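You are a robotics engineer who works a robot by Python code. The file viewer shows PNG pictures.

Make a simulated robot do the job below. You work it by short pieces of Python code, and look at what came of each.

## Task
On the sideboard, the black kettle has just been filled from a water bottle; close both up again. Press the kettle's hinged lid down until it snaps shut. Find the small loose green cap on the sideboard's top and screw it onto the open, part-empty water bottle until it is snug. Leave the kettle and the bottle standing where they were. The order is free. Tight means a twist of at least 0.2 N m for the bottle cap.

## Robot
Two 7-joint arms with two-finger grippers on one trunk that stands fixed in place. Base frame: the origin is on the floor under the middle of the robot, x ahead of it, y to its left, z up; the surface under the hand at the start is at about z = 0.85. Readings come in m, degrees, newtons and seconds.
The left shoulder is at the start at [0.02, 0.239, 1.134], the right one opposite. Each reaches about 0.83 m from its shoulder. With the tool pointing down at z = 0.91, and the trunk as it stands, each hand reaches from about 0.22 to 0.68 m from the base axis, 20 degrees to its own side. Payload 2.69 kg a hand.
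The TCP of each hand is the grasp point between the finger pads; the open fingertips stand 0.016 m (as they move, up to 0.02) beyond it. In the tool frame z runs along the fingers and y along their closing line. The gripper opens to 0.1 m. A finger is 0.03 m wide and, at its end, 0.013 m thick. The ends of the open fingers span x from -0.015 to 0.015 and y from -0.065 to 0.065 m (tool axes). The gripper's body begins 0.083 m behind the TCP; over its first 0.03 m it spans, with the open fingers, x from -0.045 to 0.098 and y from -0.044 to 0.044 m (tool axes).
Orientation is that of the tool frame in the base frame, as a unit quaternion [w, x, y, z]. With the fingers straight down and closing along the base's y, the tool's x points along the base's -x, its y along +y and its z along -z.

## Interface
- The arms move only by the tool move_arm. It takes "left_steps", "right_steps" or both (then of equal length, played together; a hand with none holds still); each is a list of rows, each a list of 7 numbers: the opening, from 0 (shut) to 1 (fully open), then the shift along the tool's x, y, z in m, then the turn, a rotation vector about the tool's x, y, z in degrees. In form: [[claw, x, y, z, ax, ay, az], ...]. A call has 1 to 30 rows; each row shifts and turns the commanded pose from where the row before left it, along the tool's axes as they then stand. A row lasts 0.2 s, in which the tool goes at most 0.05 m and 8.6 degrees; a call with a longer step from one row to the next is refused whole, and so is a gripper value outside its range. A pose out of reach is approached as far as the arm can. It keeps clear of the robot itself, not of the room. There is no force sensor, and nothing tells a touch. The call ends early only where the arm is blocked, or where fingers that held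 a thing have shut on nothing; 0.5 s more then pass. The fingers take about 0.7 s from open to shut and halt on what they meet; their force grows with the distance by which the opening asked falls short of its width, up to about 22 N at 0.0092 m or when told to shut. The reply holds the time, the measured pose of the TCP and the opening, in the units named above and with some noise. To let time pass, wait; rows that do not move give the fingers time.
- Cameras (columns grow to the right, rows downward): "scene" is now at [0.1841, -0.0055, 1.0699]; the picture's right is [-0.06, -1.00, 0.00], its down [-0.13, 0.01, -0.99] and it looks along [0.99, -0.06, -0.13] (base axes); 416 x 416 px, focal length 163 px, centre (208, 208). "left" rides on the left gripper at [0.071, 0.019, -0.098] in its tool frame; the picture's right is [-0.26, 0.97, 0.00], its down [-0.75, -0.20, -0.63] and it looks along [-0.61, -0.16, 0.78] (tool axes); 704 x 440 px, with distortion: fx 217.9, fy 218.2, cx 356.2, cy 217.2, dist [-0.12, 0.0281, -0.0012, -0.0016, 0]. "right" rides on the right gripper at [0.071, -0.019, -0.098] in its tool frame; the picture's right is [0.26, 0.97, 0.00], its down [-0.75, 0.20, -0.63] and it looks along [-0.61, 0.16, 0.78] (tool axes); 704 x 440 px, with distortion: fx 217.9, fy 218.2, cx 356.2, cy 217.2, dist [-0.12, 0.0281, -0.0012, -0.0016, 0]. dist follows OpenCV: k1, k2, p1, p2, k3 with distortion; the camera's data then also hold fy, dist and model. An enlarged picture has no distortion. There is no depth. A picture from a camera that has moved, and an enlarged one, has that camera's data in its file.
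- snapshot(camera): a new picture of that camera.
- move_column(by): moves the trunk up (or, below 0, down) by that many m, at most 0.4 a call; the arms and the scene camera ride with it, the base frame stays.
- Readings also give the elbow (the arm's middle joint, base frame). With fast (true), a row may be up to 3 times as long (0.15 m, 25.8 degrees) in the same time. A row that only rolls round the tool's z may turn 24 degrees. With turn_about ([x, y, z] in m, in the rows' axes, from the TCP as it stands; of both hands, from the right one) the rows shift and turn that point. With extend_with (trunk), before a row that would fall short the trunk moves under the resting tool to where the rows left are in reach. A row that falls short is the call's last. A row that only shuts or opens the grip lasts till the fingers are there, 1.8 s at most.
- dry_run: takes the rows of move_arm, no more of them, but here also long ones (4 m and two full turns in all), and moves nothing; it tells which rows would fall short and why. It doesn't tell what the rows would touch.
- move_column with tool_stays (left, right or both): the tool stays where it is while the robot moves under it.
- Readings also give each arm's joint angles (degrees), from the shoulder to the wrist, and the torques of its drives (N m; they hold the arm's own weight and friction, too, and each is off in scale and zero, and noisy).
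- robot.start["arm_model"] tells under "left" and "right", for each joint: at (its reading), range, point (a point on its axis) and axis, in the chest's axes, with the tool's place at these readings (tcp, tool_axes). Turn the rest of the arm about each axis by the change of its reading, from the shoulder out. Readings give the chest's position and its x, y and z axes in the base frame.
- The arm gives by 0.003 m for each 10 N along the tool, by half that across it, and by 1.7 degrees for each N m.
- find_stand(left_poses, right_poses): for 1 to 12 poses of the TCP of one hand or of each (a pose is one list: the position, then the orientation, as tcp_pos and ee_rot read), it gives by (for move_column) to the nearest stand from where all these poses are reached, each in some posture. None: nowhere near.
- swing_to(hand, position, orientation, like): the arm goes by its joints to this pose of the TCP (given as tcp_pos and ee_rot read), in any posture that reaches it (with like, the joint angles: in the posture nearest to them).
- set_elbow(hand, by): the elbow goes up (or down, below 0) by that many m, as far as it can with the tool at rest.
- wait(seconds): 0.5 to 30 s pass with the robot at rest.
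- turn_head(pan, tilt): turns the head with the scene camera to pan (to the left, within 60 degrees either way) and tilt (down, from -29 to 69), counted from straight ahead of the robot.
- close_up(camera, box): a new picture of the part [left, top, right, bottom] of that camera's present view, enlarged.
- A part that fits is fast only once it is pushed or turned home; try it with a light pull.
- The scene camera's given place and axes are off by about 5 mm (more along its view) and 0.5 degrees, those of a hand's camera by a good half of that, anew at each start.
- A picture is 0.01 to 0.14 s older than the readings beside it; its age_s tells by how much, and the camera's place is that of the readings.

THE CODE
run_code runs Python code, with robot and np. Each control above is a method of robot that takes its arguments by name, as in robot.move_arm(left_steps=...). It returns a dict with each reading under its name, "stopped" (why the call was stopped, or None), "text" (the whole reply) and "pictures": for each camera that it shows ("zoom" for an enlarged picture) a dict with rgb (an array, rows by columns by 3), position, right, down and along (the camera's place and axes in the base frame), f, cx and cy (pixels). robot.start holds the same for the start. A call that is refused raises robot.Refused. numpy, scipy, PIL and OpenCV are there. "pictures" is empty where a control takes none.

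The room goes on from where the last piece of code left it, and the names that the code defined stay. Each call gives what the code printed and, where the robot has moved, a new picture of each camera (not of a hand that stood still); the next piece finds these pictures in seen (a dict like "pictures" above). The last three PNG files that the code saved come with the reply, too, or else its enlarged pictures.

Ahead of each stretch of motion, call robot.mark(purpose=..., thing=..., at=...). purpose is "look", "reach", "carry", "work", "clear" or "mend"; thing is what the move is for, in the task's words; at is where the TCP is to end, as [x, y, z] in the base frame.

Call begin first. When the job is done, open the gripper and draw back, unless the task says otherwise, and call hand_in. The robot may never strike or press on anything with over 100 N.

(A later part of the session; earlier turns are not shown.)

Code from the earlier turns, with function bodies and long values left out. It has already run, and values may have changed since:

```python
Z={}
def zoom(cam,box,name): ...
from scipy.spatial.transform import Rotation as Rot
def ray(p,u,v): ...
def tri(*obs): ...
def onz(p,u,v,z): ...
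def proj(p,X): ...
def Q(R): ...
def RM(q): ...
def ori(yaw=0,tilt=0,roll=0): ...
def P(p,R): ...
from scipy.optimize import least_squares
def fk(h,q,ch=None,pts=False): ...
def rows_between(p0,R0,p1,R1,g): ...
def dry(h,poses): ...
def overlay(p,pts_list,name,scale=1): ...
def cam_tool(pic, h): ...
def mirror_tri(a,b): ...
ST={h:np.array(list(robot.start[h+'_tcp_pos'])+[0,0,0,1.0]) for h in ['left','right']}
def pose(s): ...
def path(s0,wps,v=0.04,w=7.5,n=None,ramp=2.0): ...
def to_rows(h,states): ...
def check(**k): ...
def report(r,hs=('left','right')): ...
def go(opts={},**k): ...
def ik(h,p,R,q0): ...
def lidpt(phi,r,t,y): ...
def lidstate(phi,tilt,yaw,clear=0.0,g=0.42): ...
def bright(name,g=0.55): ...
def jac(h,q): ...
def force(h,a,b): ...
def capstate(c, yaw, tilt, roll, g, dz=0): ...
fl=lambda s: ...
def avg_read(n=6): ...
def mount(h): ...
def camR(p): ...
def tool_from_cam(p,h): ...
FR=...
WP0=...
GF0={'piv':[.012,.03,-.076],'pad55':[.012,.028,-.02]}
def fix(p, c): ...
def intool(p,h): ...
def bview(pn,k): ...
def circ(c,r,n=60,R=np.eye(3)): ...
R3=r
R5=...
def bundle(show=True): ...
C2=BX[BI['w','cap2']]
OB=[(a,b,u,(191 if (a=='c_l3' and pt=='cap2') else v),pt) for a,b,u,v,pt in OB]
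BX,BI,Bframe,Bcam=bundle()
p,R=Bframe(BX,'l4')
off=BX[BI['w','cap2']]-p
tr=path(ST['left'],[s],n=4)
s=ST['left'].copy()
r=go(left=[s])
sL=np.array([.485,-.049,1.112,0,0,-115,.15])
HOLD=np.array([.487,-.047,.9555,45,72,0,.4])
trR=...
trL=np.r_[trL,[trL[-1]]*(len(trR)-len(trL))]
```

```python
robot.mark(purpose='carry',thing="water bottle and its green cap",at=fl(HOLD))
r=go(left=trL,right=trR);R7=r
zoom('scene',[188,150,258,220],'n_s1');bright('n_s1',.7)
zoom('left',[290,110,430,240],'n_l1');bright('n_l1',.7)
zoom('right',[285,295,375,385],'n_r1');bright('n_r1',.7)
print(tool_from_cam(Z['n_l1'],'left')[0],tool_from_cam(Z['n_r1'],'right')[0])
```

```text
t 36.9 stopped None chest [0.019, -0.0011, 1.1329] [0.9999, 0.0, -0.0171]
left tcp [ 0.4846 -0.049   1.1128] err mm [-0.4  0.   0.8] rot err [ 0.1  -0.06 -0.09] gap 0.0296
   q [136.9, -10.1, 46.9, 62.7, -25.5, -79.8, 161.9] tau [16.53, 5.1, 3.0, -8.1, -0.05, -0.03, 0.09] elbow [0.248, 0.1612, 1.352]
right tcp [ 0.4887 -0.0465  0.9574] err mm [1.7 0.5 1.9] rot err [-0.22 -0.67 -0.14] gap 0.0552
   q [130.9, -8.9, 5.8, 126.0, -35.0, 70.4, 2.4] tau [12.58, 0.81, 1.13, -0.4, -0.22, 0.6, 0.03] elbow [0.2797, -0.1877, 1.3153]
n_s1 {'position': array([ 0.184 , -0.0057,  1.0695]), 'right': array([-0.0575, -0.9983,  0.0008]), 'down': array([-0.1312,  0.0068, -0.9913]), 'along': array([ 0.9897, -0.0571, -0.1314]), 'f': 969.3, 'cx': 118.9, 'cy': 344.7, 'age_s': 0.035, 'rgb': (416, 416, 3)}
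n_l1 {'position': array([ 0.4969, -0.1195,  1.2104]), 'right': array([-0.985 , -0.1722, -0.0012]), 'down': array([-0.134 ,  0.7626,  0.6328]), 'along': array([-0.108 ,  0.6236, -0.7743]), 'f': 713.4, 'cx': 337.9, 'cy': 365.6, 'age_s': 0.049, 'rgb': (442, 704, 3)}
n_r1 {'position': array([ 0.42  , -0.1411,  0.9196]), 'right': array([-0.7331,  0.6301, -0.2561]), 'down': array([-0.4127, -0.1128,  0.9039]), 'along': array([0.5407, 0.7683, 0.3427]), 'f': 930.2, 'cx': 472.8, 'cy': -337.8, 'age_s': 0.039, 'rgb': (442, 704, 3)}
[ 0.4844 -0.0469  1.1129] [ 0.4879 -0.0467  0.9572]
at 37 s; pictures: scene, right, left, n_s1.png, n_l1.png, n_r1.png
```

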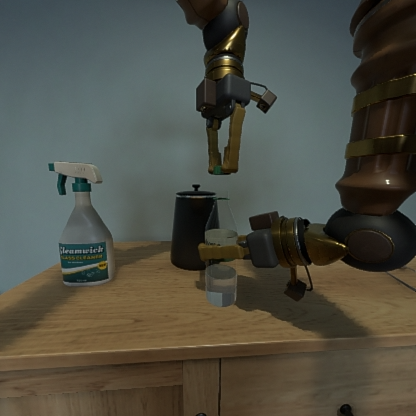

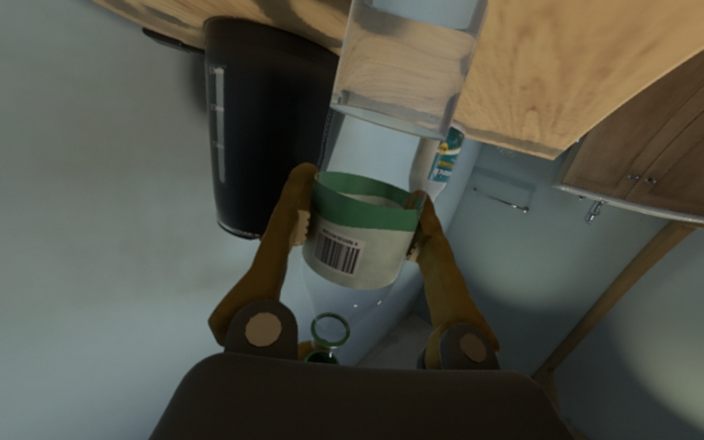

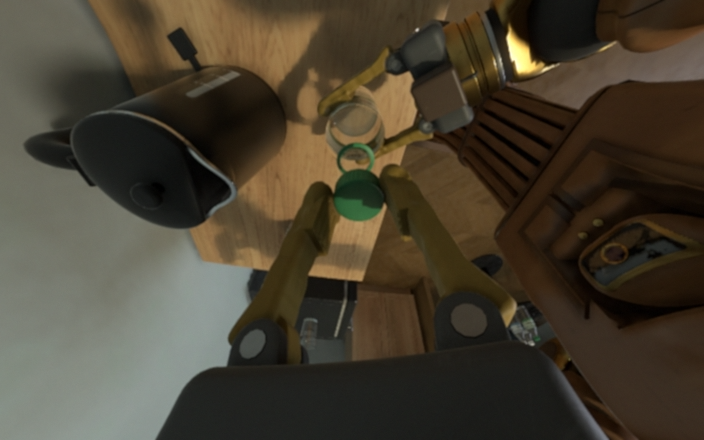

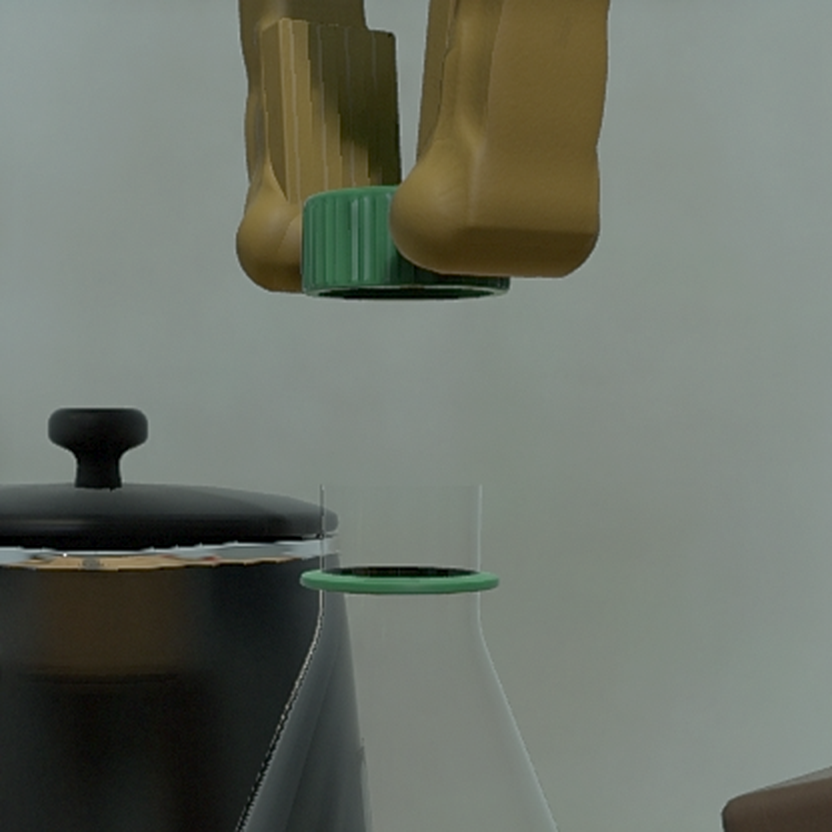

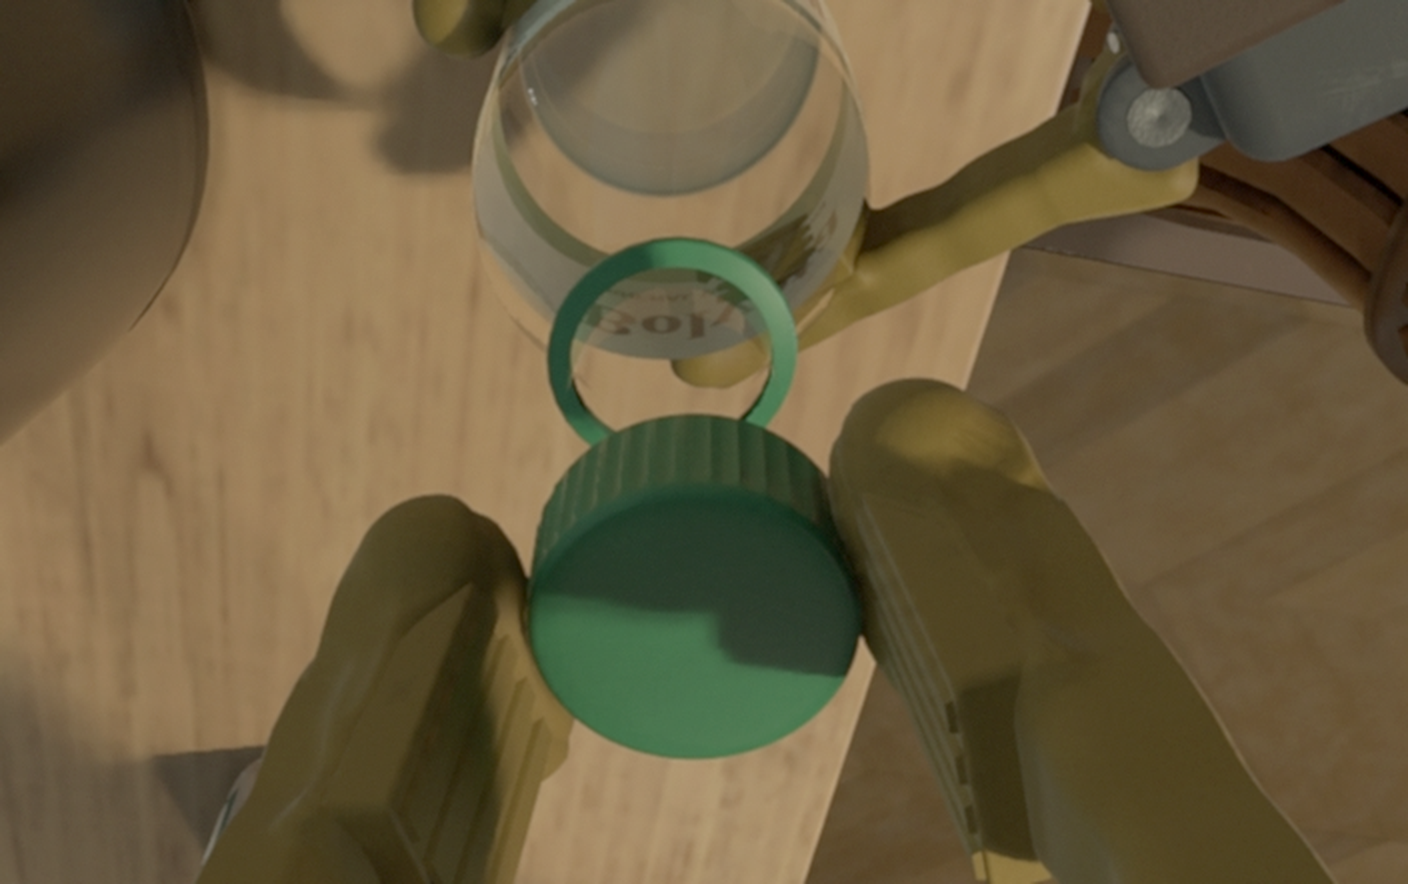

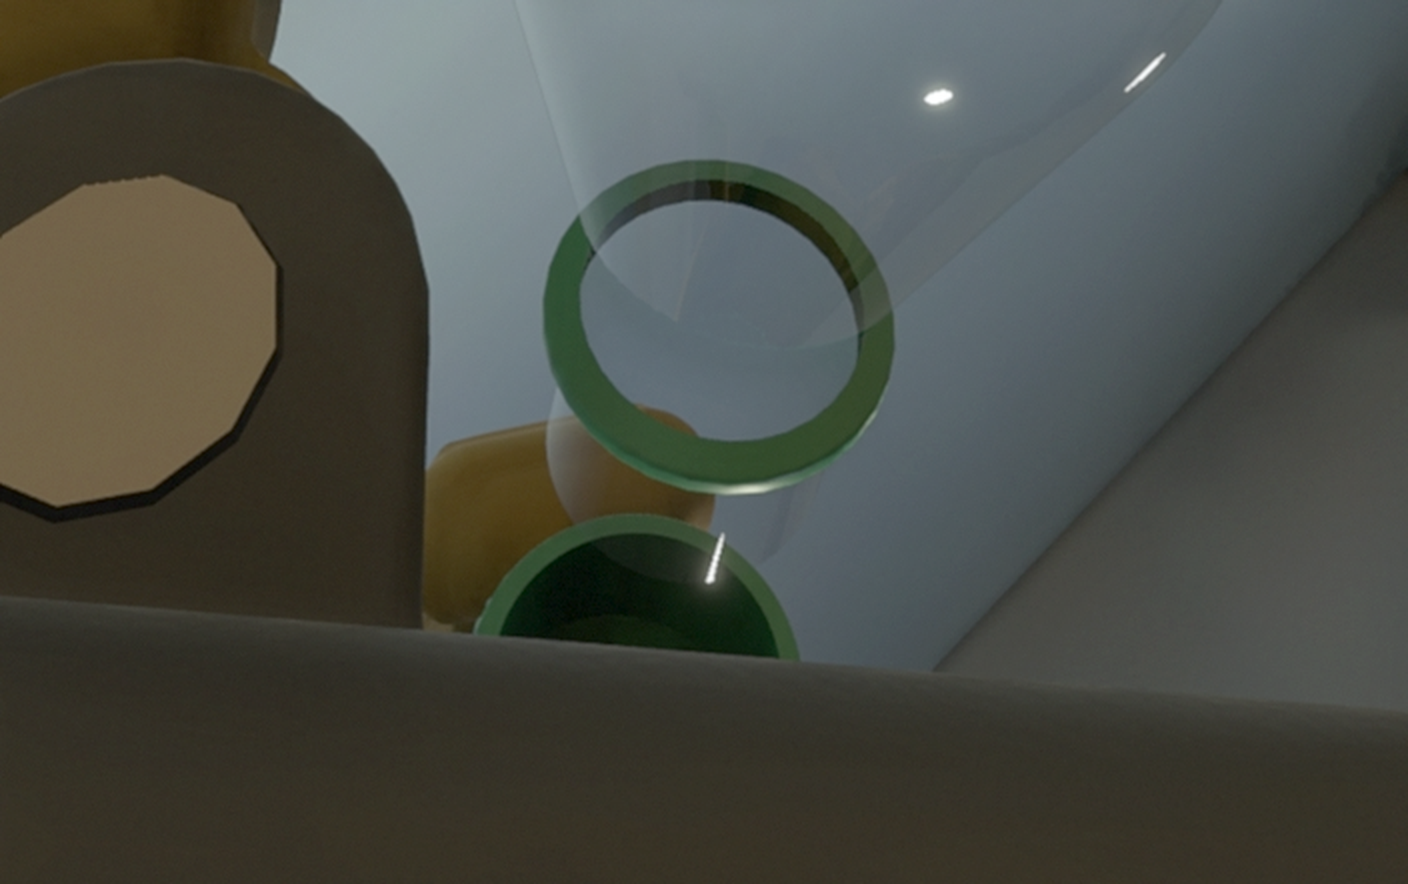

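```python
def fitc(obs,rad,c0):
    def res(c):
        o=[]
        for v,pts in obs:
            uv=proj(v,circ(c,rad,1440))
            for q in pts:
                o.append(np.linalg.norm(uv-np.array(q)/2,axis=1).min())
        return o
    def res2(c):
        o=[]
        for v,pts in obs:
            if isinstance(pts,tuple):
                o+=list((proj(v,c)[0]-np.array(pts)/2)*2)
            else:
                for q in pts:
                    X=onz(v,q[0]/2,q[1]/2,c[2]);o.append((np.linalg.norm((X-c)[:2])-rad)*4000)
        return o
    s=least_squares(res2,c0,x_scale=.001);return s.x,np.round(s.fun,1)
vs,vl,vr=fix('n_s1','scene'),fix('n_l1','left'),fix('n_r1','right')
oS,oL,oR=(vs,(399.5,580.5)),(vl,[(548,360),(672,237),(797,350),(590,445),(765,425)]),(vr,[(543,305),(705,160),(895,345),(735,494)])
cS,cL,cR=(vs,(406,291)),(vl,[(695,414),(600,443),(790,447),(542,525)]),(vr,[(638,514),(475,632),(800,660),(740,556),(540,546)])
for a,b in [([oS,oL,oR],[cS,cL,cR]),([oS,oL],[cS,cL]),([oS,oR],[cS,cR])]:
    rg,e1=fitc(a,.0152,[.487,-.047,1.048]);cp,e2=fitc(b,.0153,[.485,-.048,1.09])
    print(rg,cp,(rg-cp)*1000,e1,e2)
print('mouth',proj(vs,rg+[0,0,.0145])*2)
# left camera alone, in its tool frame
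vt=intool('n_l1','left')
print(fitc([(vt,oL[1])],.0152,[0,0,.065]))
zoom('scene',[165,190,285,310],'a');bright('a',.7)
```

```text
[ 0.4866 -0.0473  1.0481] [ 0.4841 -0.0471  1.0919] [  2.5374  -0.2265 -43.7929] [-4.9 -0.5 -0.2 -3.2 -0.7  3.1 -1.6 -3.7  2.2 -0.5  1.9] [-6.   0.  -1.7 -1.2 -3.8 -0.1  2.1 -0.6  0.9  1.5  0.3]
[ 0.4868 -0.0475  1.0482] [ 0.484  -0.0473  1.0922] [  2.7955  -0.1641 -43.9353] [-3.7 -1.5 -0.8 -3.9 -0.2  3.1 -0.8] [-4.2 -2.  -2.1 -1.3 -4.5  0.1]
[ 0.4862 -0.0477  1.0478] [ 0.4839 -0.0474  1.0915] [  2.3058  -0.2058 -43.7569] [-2.2  1.7 -3.6  3.1 -1.   0.7] [-3.4  2.3  2.6 -1.   1.4  2.1  0.4]
mouth [[398.7499 488.0331]]
(array([ 0.0003, -0.0023,  0.0667]), array([-0.7, -0.2,  1.3,  1.1, -1.6]))
a {'position': array([ 0.184 , -0.0057,  1.0695]), 'right': array([-0.0575, -0.9983,  0.0008]), 'down': array([-0.1312,  0.0068, -0.9913]), 'along': array([ 0.9897, -0.0571, -0.1314]), 'f': 565.4, 'cx': 149.1, 'cy': 62.4, 'age_s': 0.035, 'rgb': (416, 416, 3)}
at 37 s; pictures: a.png
```

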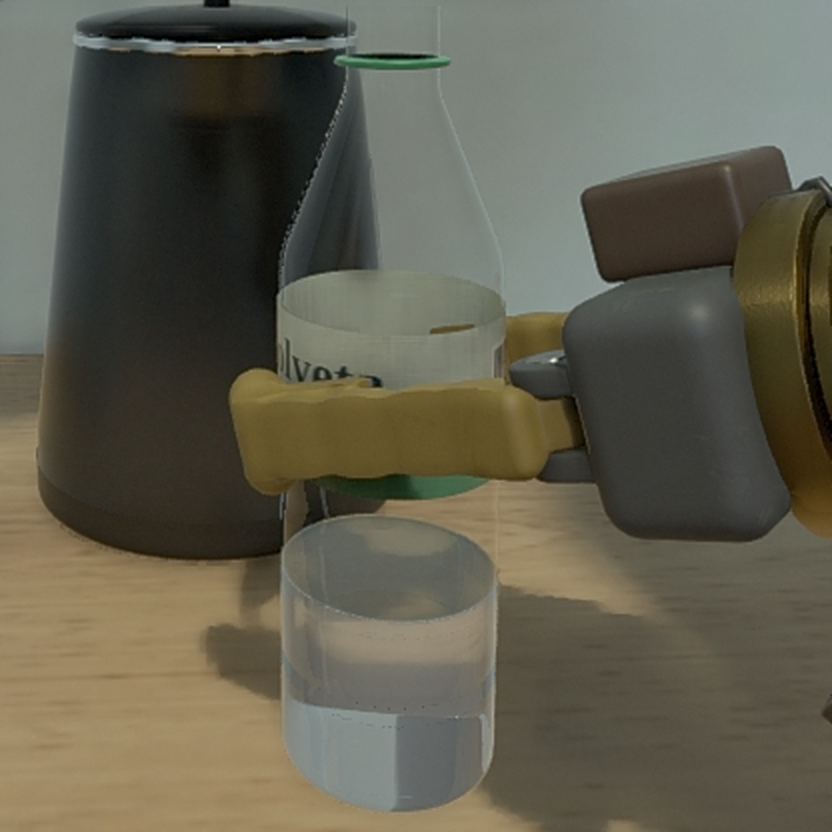

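```python
s=ST['left'].copy();s[:3]+=[.0025,-.0002,-.036]
w=s.copy();w[2]+=.016
tr=path(ST['left'],[w,s],n=6)
check(left=tr)
robot.mark(purpose='carry',thing="green cap onto the water bottle",at=fl(s))
r=go(left=tr);R8=r;report(r,['right']);print('F',force('left',R7,r))
def look(tag=''):
    zoom('scene',[188,160,258,230],'s'+tag);bright('s'+tag,.7)
    zoom('left',[290,110,430,240],'l'+tag)
    zoom('right',[285,295,375,385],'r'+tag)
look('8')
```

```text
left_steps 6 max step 0.009 0.0
every row is in reach
t 38.3 stopped None chest [0.0186, -0.001, 1.1347] [0.9999, 0.0, -0.0165]
left tcp [ 0.4869 -0.049   1.0827] err mm [-0.6  0.2  6.7] rot err [ 0.29 -0.18  0.  ] gap 0.0296
   q [134.4, -9.9, 47.1, 65.1, -28.1, -76.1, 163.5] tau [10.13, 2.51, 1.0, -3.33, 0.05, 0.03, 0.03] elbow [0.2574, 0.1638, 1.3418]
t 38.3 stopped None chest [0.0186, -0.001, 1.1347] [0.9999, 0.0, -0.0165]
right tcp [ 0.4879 -0.0468  0.9581] err mm [0.9 0.2 2.6] rot err [-0.27 -0.79 -0.23] gap 0.0552
   q [130.6, -9.0, 5.8, 125.9, -34.9, 70.5, 2.2] tau [12.88, 0.7, 0.65, -0.38, -0.33, 0.47, 0.15] elbow [0.2785, -0.1855, 1.32]
F [ -1.7159   1.457  -14.4542]
s8 {'position': array([ 0.1834, -0.0056,  1.0706]), 'right': array([-0.0575, -0.9983,  0.0009]), 'down': array([-0.1306,  0.0067, -0.9914]), 'along': array([ 0.9898, -0.0571, -0.1307]), 'f': 969.3, 'cx': 118.9, 'cy': 285.3, 'age_s': 0.046, 'rgb': (416, 416, 3)}
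l8 {'position': array([ 0.4996, -0.1216,  1.1817]), 'right': array([-0.9849, -0.1731, -0.0046]), 'down': array([-0.137 ,  0.7628,  0.6319]), 'along': array([-0.1059,  0.623 , -0.7751]), 'f': 713.4, 'cx': 337.9, 'cy': 365.6, 'age_s': 0.027, 'rgb': (442, 704, 3)}
r8 {'position': array([ 0.4195, -0.1407,  0.9196]), 'right': array([-0.7329,  0.6295, -0.2581]), 'down': array([-0.4142, -0.1118,  0.9033]), 'along': array([0.5398, 0.769 , 0.3427]), 'f': 930.2, 'cx': 472.8, 'cy': -337.8, 'age_s': 0.05, 'rgb': (442, 704, 3)}
at 38 s; pictures: scene, left, s8.png, l8.png, r8.png
```

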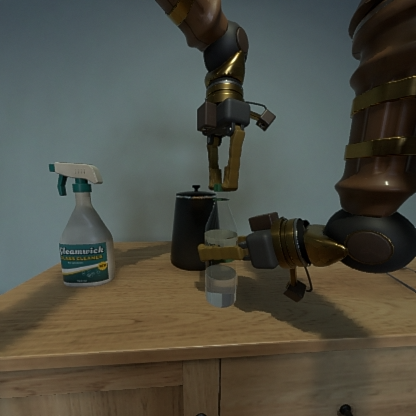

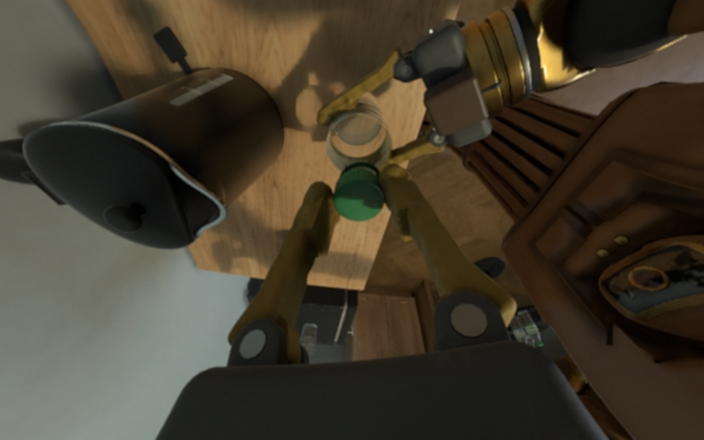

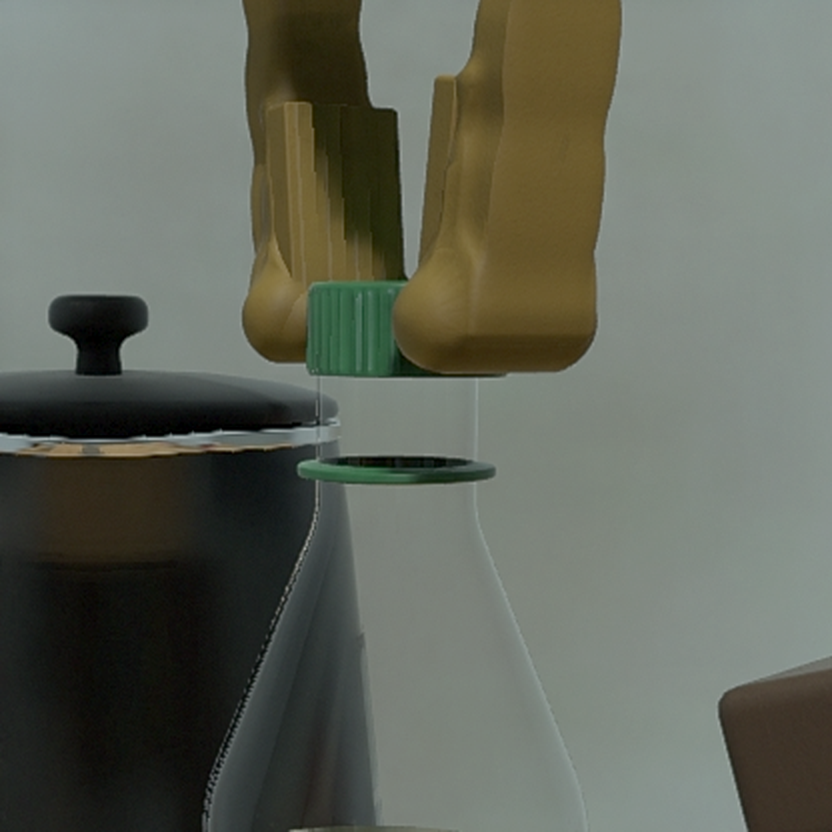

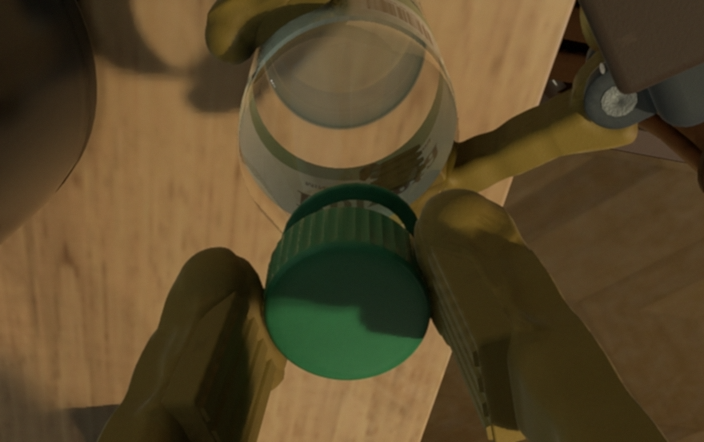

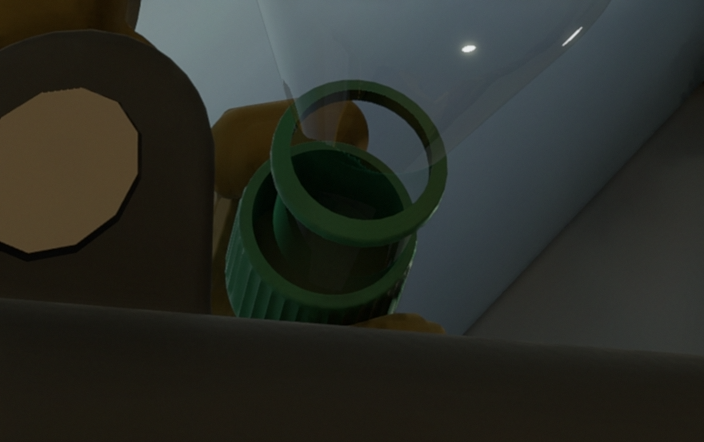

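```python
zoom('right',[300,303,360,363],'r8');bright('r8',.6)
zoom('left',[325,155,395,225],'l8');bright('l8',.6)
zoom('scene',[203,174,239,210],'s8');bright('s8',.7)
```

```text
r8 {'position': array([ 0.4195, -0.1407,  0.9196]), 'right': array([-0.7329,  0.6295, -0.2581]), 'down': array([-0.4142, -0.1118,  0.9033]), 'along': array([0.5398, 0.769 , 0.3427]), 'f': 1420.2, 'cx': 532.3, 'cy': -570.0, 'age_s': 0.05, 'rgb': (442, 704, 3)}
l8 {'position': array([ 0.4996, -0.1216,  1.1817]), 'right': array([-0.9849, -0.1731, -0.0046]), 'down': array([-0.137 ,  0.7628,  0.6319]), 'along': array([-0.1059,  0.623 , -0.7751]), 'f': 1360.6, 'cx': 327.4, 'cy': 392.6, 'age_s': 0.027, 'rgb': (442, 704, 3)}
s8 {'position': array([ 0.1834, -0.0056,  1.0706]), 'right': array([-0.0575, -0.9983,  0.0009]), 'down': array([-0.1306,  0.0067, -0.9914]), 'along': array([ 0.9898, -0.0571, -0.1307]), 'f': 1884.7, 'cx': 57.8, 'cy': 392.9, 'age_s': 0.046, 'rgb': (416, 416, 3)}
at 38 s; pictures: r8.png, l8.png, s8.png
```

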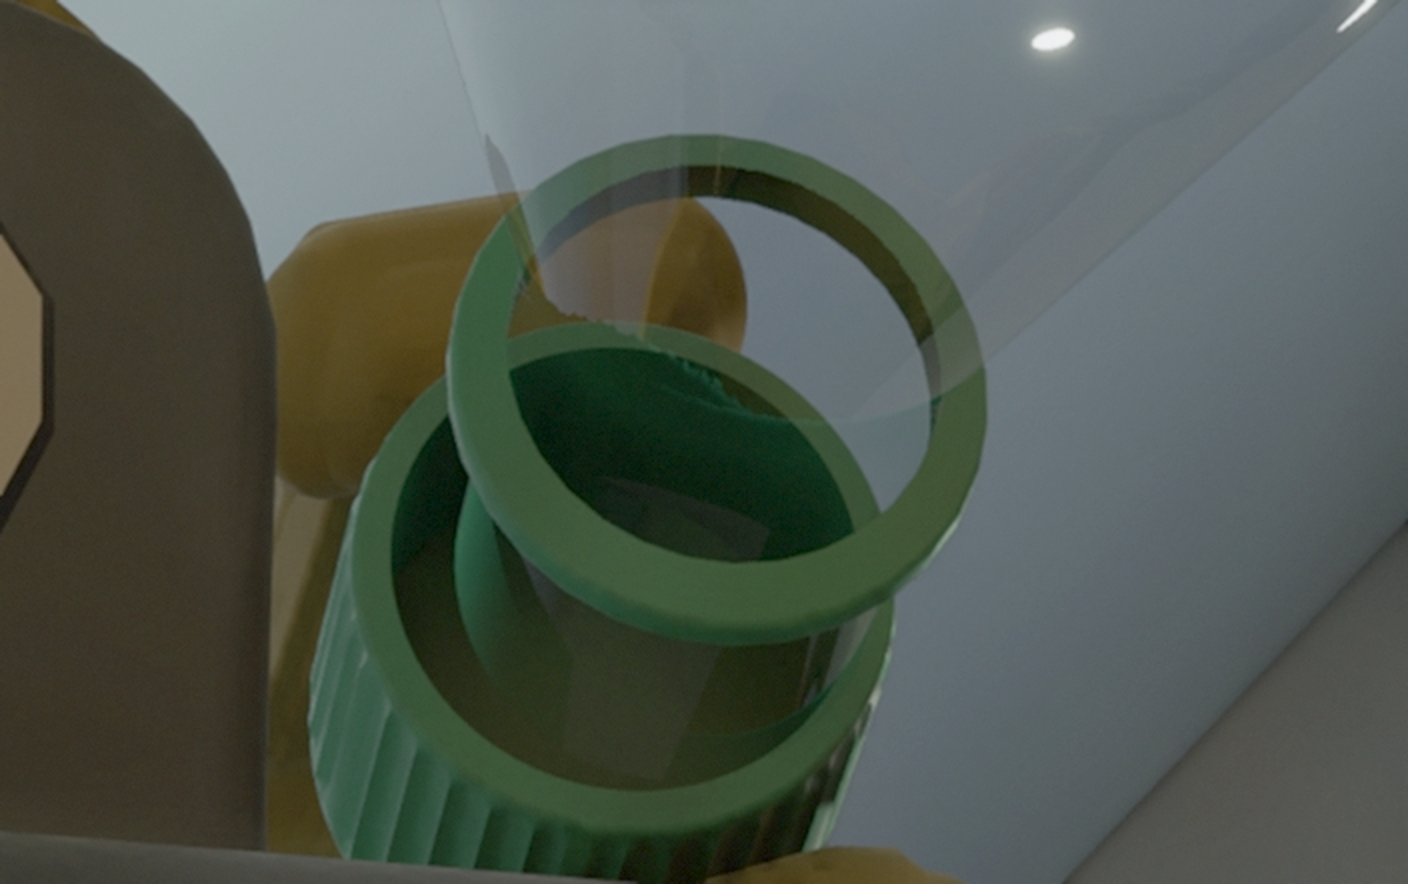

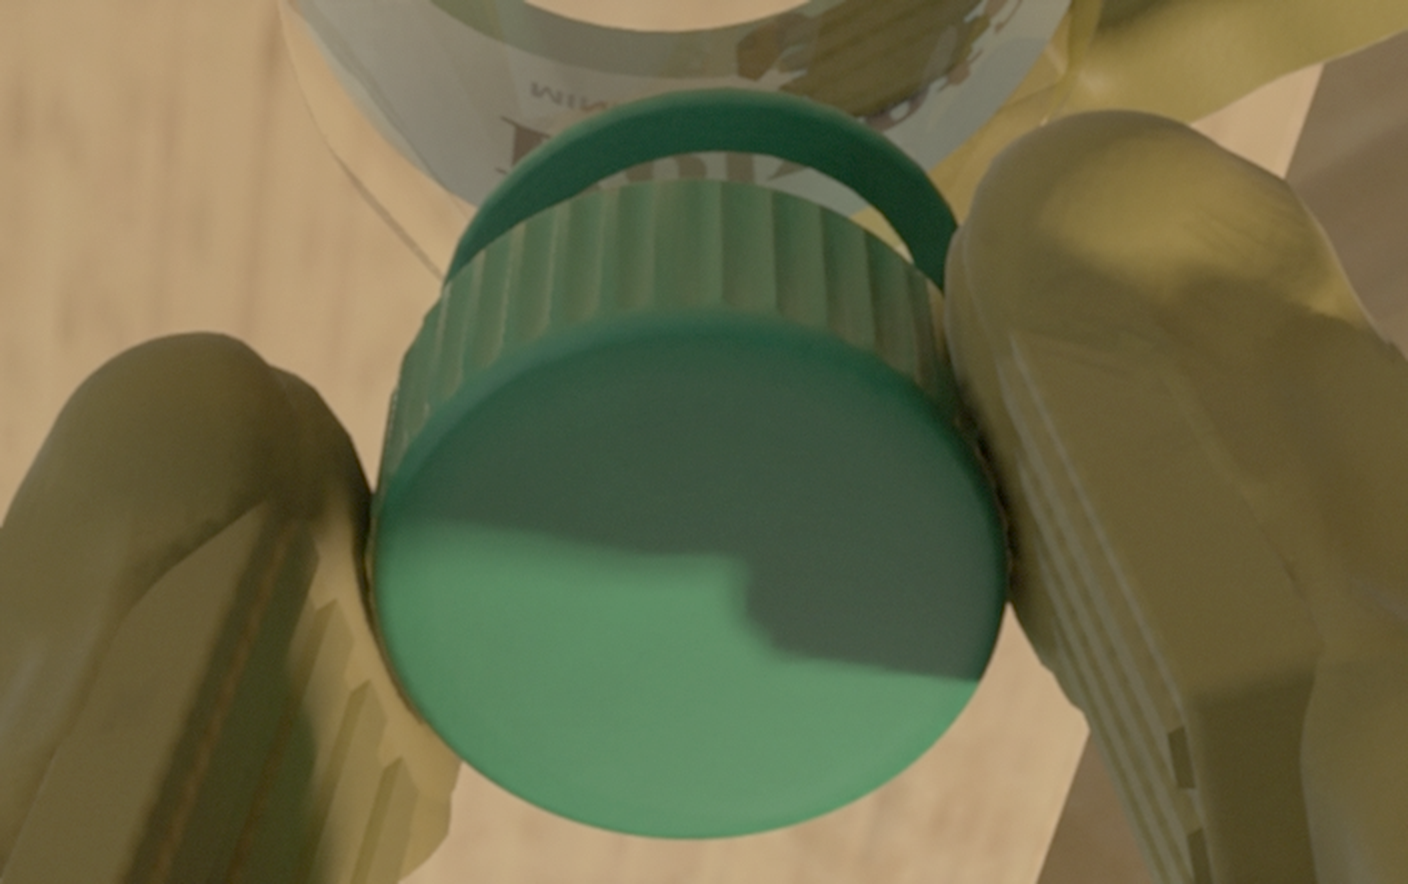

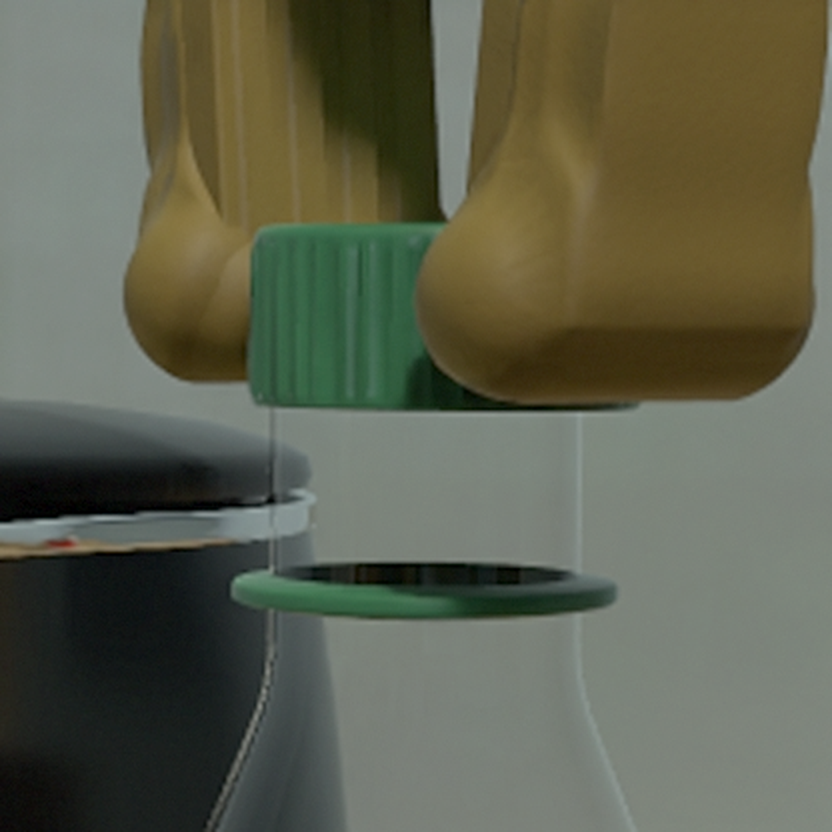

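```python
def rel(views):
    # views: (picture, ring points, cap-bottom points); a tuple is a centre, a list is edge points (2x pixels)
    def res(x):
        o=[]
        for i,(v,rp,cp) in enumerate(views):
            sh=x[6+3*i:9+3*i];o+=list(sh/.0015)
            for pts,c,rad in((rp,x[:3]+sh,.0153),(cp,x[:3]+x[3:6]+sh,.0153)):
                if isinstance(pts,tuple):o+=list((proj(v,c)[0]-np.array(pts)/2)/v['f']*.3/.0001)
                else:
                    for q in pts:
                        X=onz(v,q[0]/2,q[1]/2,c[2]);o.append((np.linalg.norm((X-c)[:2])-rad)/.0003)
        return o
    s=least_squares(res,np.r_[.487,-.047,1.048,0,0,.012,np.zeros(3*len(views))],x_scale=.001);return s.x[:3],s.x[3:6]*1000
VS=(fix('s8','scene'),(425,591),(446.5,405))
VR=(fix('r8','right'),[(445,375),(700,134),(988,410),(740,644),(890,208),(530,565),(520,202),(900,590)],[(353,560),(620,322),(895,615),(650,833),(420,735),(830,757),(400,420),(800,395)])
VL=(fix('l8','left'),[(720,88),(520,163),(450,265),(900,153),(955,222)],[(695,180),(520,222),(440,300),(870,232),(940,295)])
print(rel([VS,VR,VL]));print(rel([VS,VR]));print(rel([VS,VL]))
```

```text
(array([ 0.4856, -0.0467,  1.0479]), array([ 1.4547, -1.6952, 14.6639]))
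(array([ 0.4856, -0.0468,  1.0482]), array([ 1.3099, -1.6365, 14.6864]))
(array([ 0.4854, -0.047 ,  1.0478]), array([ 1.7422, -1.774 , 14.6659]))
at 38 s; pictures: none, as the robot has not moved
```

```python
s=ST['left'].copy();a=s.copy();a[:3]+=[-.0002,.0003,.005];b=s.copy();b[:3]+=[-.001,.0014,.0072]
robot.mark(purpose='mend',thing="green cap on the water bottle's neck",at=fl(b))
r=go(left=[a,b]);R9=r;print('F',force('left',R7,r))
def look():
    zoom('right',[300,303,360,363],'r8');bright('r8',.6)
    zoom('left',[325,155,395,225],'l8');bright('l8',.6)
    zoom('scene',[203,174,239,210],'s8');bright('s8',.7)
look()
```

```text
t 39.4 stopped None chest [0.0189, 0.0007, 1.1338] [0.9999, 0.0, -0.0172]
left tcp [ 0.4851 -0.0477  1.0835] err mm [-1.4  0.1  0.3] rot err [ 0.16  0.04 -0.19] gap 0.0296
   q [134.9, -9.5, 47.1, 66.1, -27.8, -75.8, 163.6] tau [17.34, 5.76, 3.59, -7.49, 0.14, -0.03, 0.12] elbow [0.2559, 0.1628, 1.3449]
F [-2.439   1.1402  2.0687]
r8 {'position': array([ 0.4197, -0.1407,  0.9196]), 'right': array([-0.7337,  0.6293, -0.2563]), 'down': array([-0.4127, -0.113 ,  0.9039]), 'along': array([0.5398, 0.769 , 0.3426]), 'f': 1420.2, 'cx': 532.3, 'cy': -570.0, 'age_s': 0.029, 'rgb': (442, 704, 3)}
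l8 {'position': array([ 0.4985, -0.1195,  1.1805]), 'right': array([-0.9851, -0.1716, -0.0015]), 'down': array([-0.1341,  0.7638,  0.6315]), 'along': array([-0.1073,  0.6223, -0.7755]), 'f': 1360.6, 'cx': 327.4, 'cy': 392.6, 'age_s': 0.039, 'rgb': (442, 704, 3)}
s8 {'position': array([ 0.1841, -0.0056,  1.0702]), 'right': array([-0.0575, -0.9983,  0.0009]), 'down': array([-0.1313,  0.0067, -0.9913]), 'along': array([ 0.9897, -0.0571, -0.1314]), 'f': 1884.7, 'cx': 57.8, 'cy': 392.9, 'age_s': 0.025, 'rgb': (416, 416, 3)}
at 39 s; pictures: scene, r8.png, l8.png, s8.png
```

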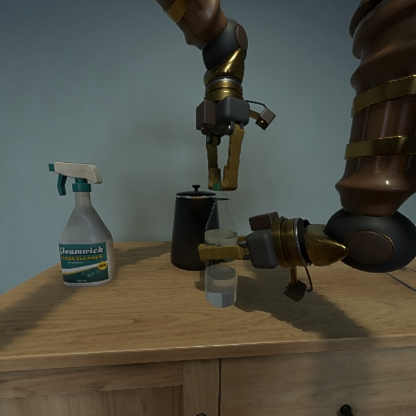

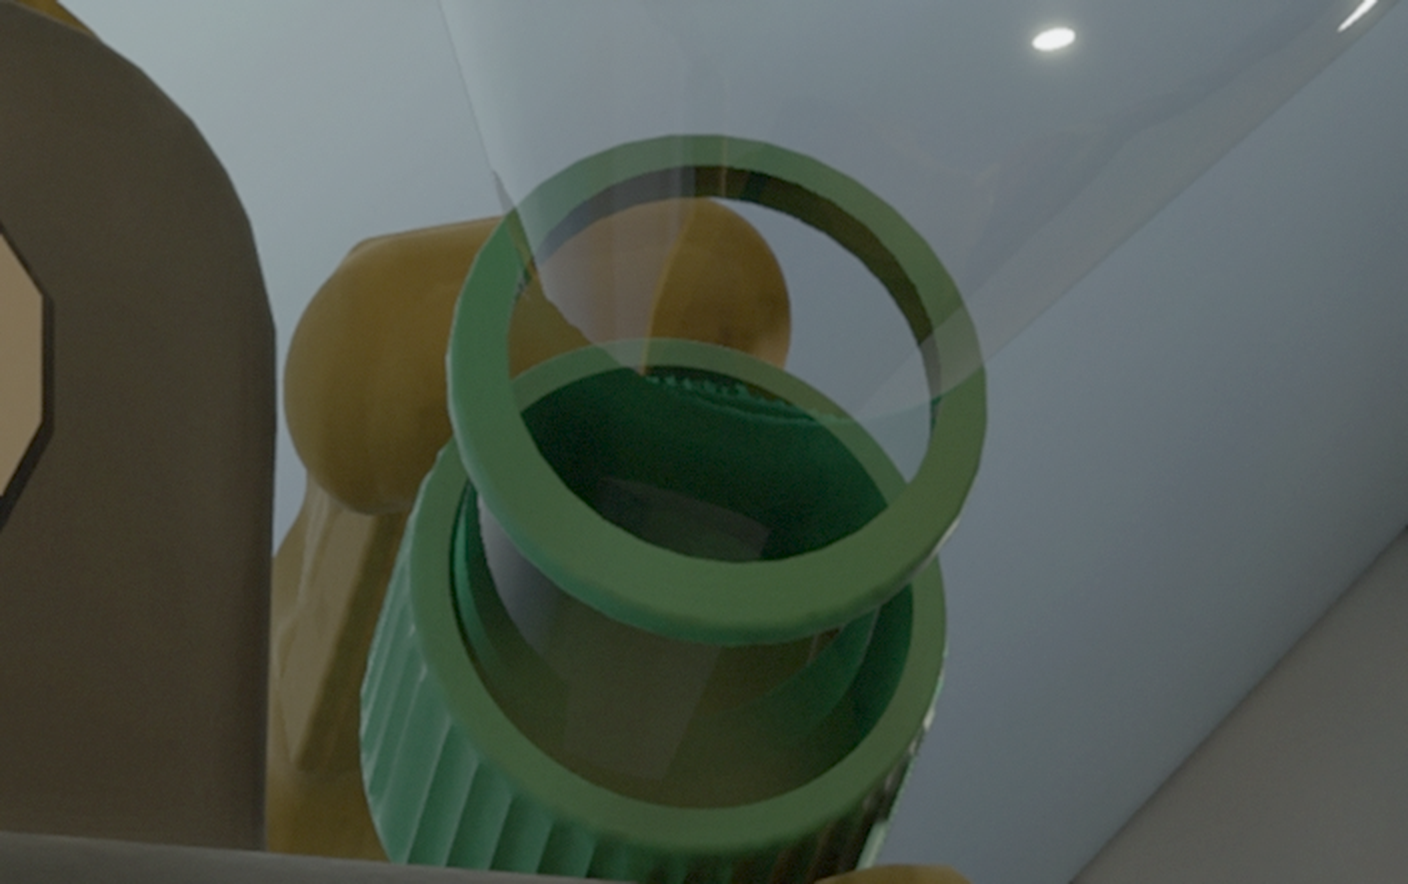

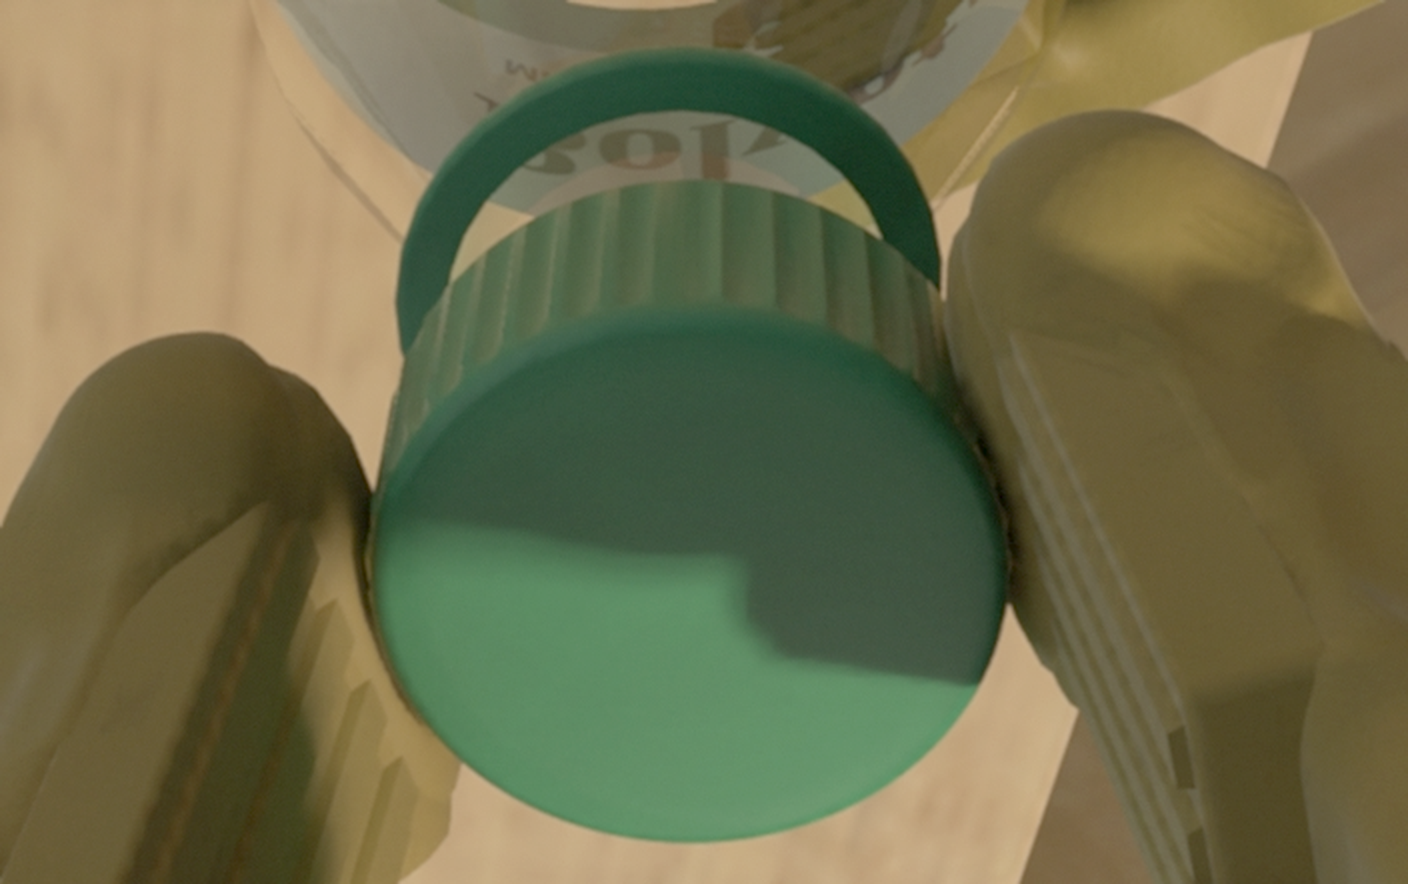

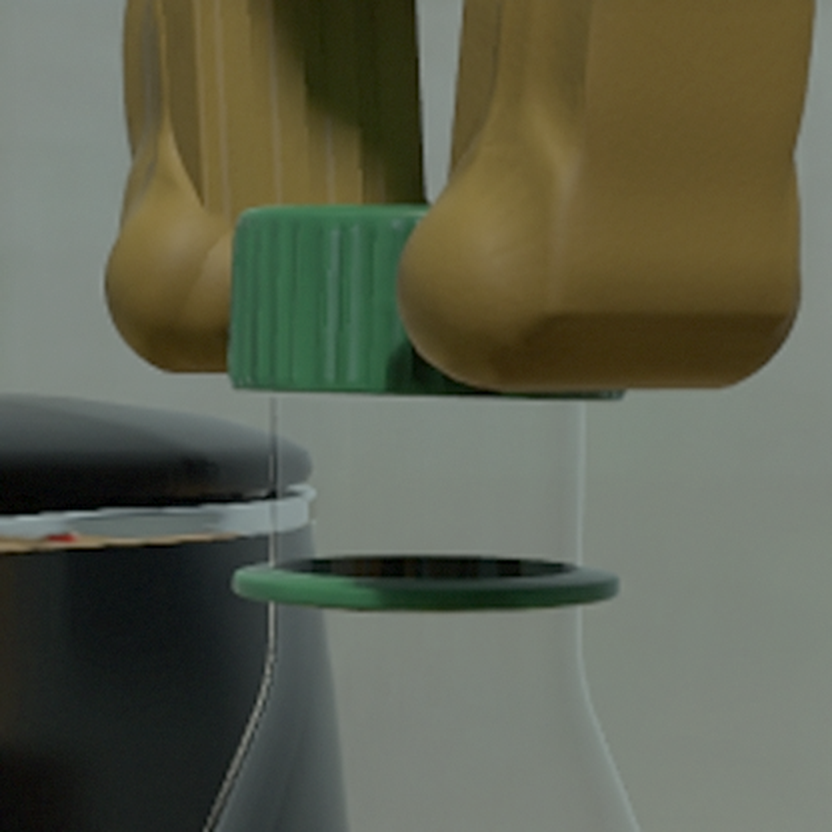

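```python
VS=(fix('s8','scene'),(426.5,583),(427,393))
VR=(fix('r8','right'),VR[1],[(410,575),(660,339),(946,625),(700,850),(470,748),(880,775),(835,402)])
VL=(fix('l8','left'),[(690,47),(500,108),(395,300),(880,125),(940,270)],VL[2])
o=rel([VS,VR,VL]);print(o);print(rel([VS,VR]));print(rel([VS,VL]))
d=o[1]/1000
if np.abs(d[:2]).max()<.001:
    s=ST['left'].copy();s[:3]+=[-d[0]*.5,-d[1]*.5+.0002,-.007]
    tr=path(ST['left'],[s],n=3)
    robot.mark(purpose='carry',thing="green cap onto the water bottle",at=fl(s))
    r=go(left=tr);R10=r;print('F',force('left',R7,r))
    look()
```

```text
(array([ 0.4864, -0.0468,  1.0476]), array([-0.9565,  0.2416, 15.048 ]))
(array([ 0.4863, -0.0469,  1.0483]), array([-1.0558,  0.3434, 15.1081]))
(array([ 0.4865, -0.0471,  1.0472]), array([-0.775 ,  0.2073, 15.032 ]))
t 40.5 stopped None chest [0.019, 0.0007, 1.1338] [0.9998, 0.0, -0.0173]
left tcp [ 0.4869 -0.0476  1.0762] err mm [-0.1  0.1 -0. ] rot err [ 0.23 -0.28 -0.09] gap 0.0296
   q [134.6, -9.6, 46.6, 66.8, -28.0, -74.5, 163.7] tau [17.48, 5.52, 3.55, -8.11, 0.14, -0.11, 0.09] elbow [0.2615, 0.1638, 1.3403]
F [-1.5471  0.4061  2.3238]
r8 {'position': array([ 0.4187, -0.1394,  0.9199]), 'right': array([-0.7361,  0.6279, -0.2529]), 'down': array([-0.409 , -0.1149,  0.9052]), 'along': array([0.5394, 0.7698, 0.3414]), 'f': 1420.2, 'cx': 532.3, 'cy': -570.0, 'age_s': 0.041, 'rgb': (442, 704, 3)}
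l8 {'position': array([ 0.4992, -0.1196,  1.1732]), 'right': array([-0.9853, -0.171 , -0.0045]), 'down': array([-0.1353,  0.7637,  0.6313]), 'along': array([-0.1045,  0.6226, -0.7756]), 'f': 1360.6, 'cx': 327.4, 'cy': 392.6, 'age_s': 0.051, 'rgb': (442, 704, 3)}
s8 {'position': array([ 0.1842, -0.0055,  1.0702]), 'right': array([-0.0575, -0.9983,  0.0009]), 'down': array([-0.1314,  0.0067, -0.9913]), 'along': array([ 0.9897, -0.0571, -0.1316]), 'f': 1884.7, 'cx': 57.8, 'cy': 392.9, 'age_s': 0.037, 'rgb': (416, 416, 3)}
at 41 s; pictures: scene, left, r8.png, l8.png, s8.png
```

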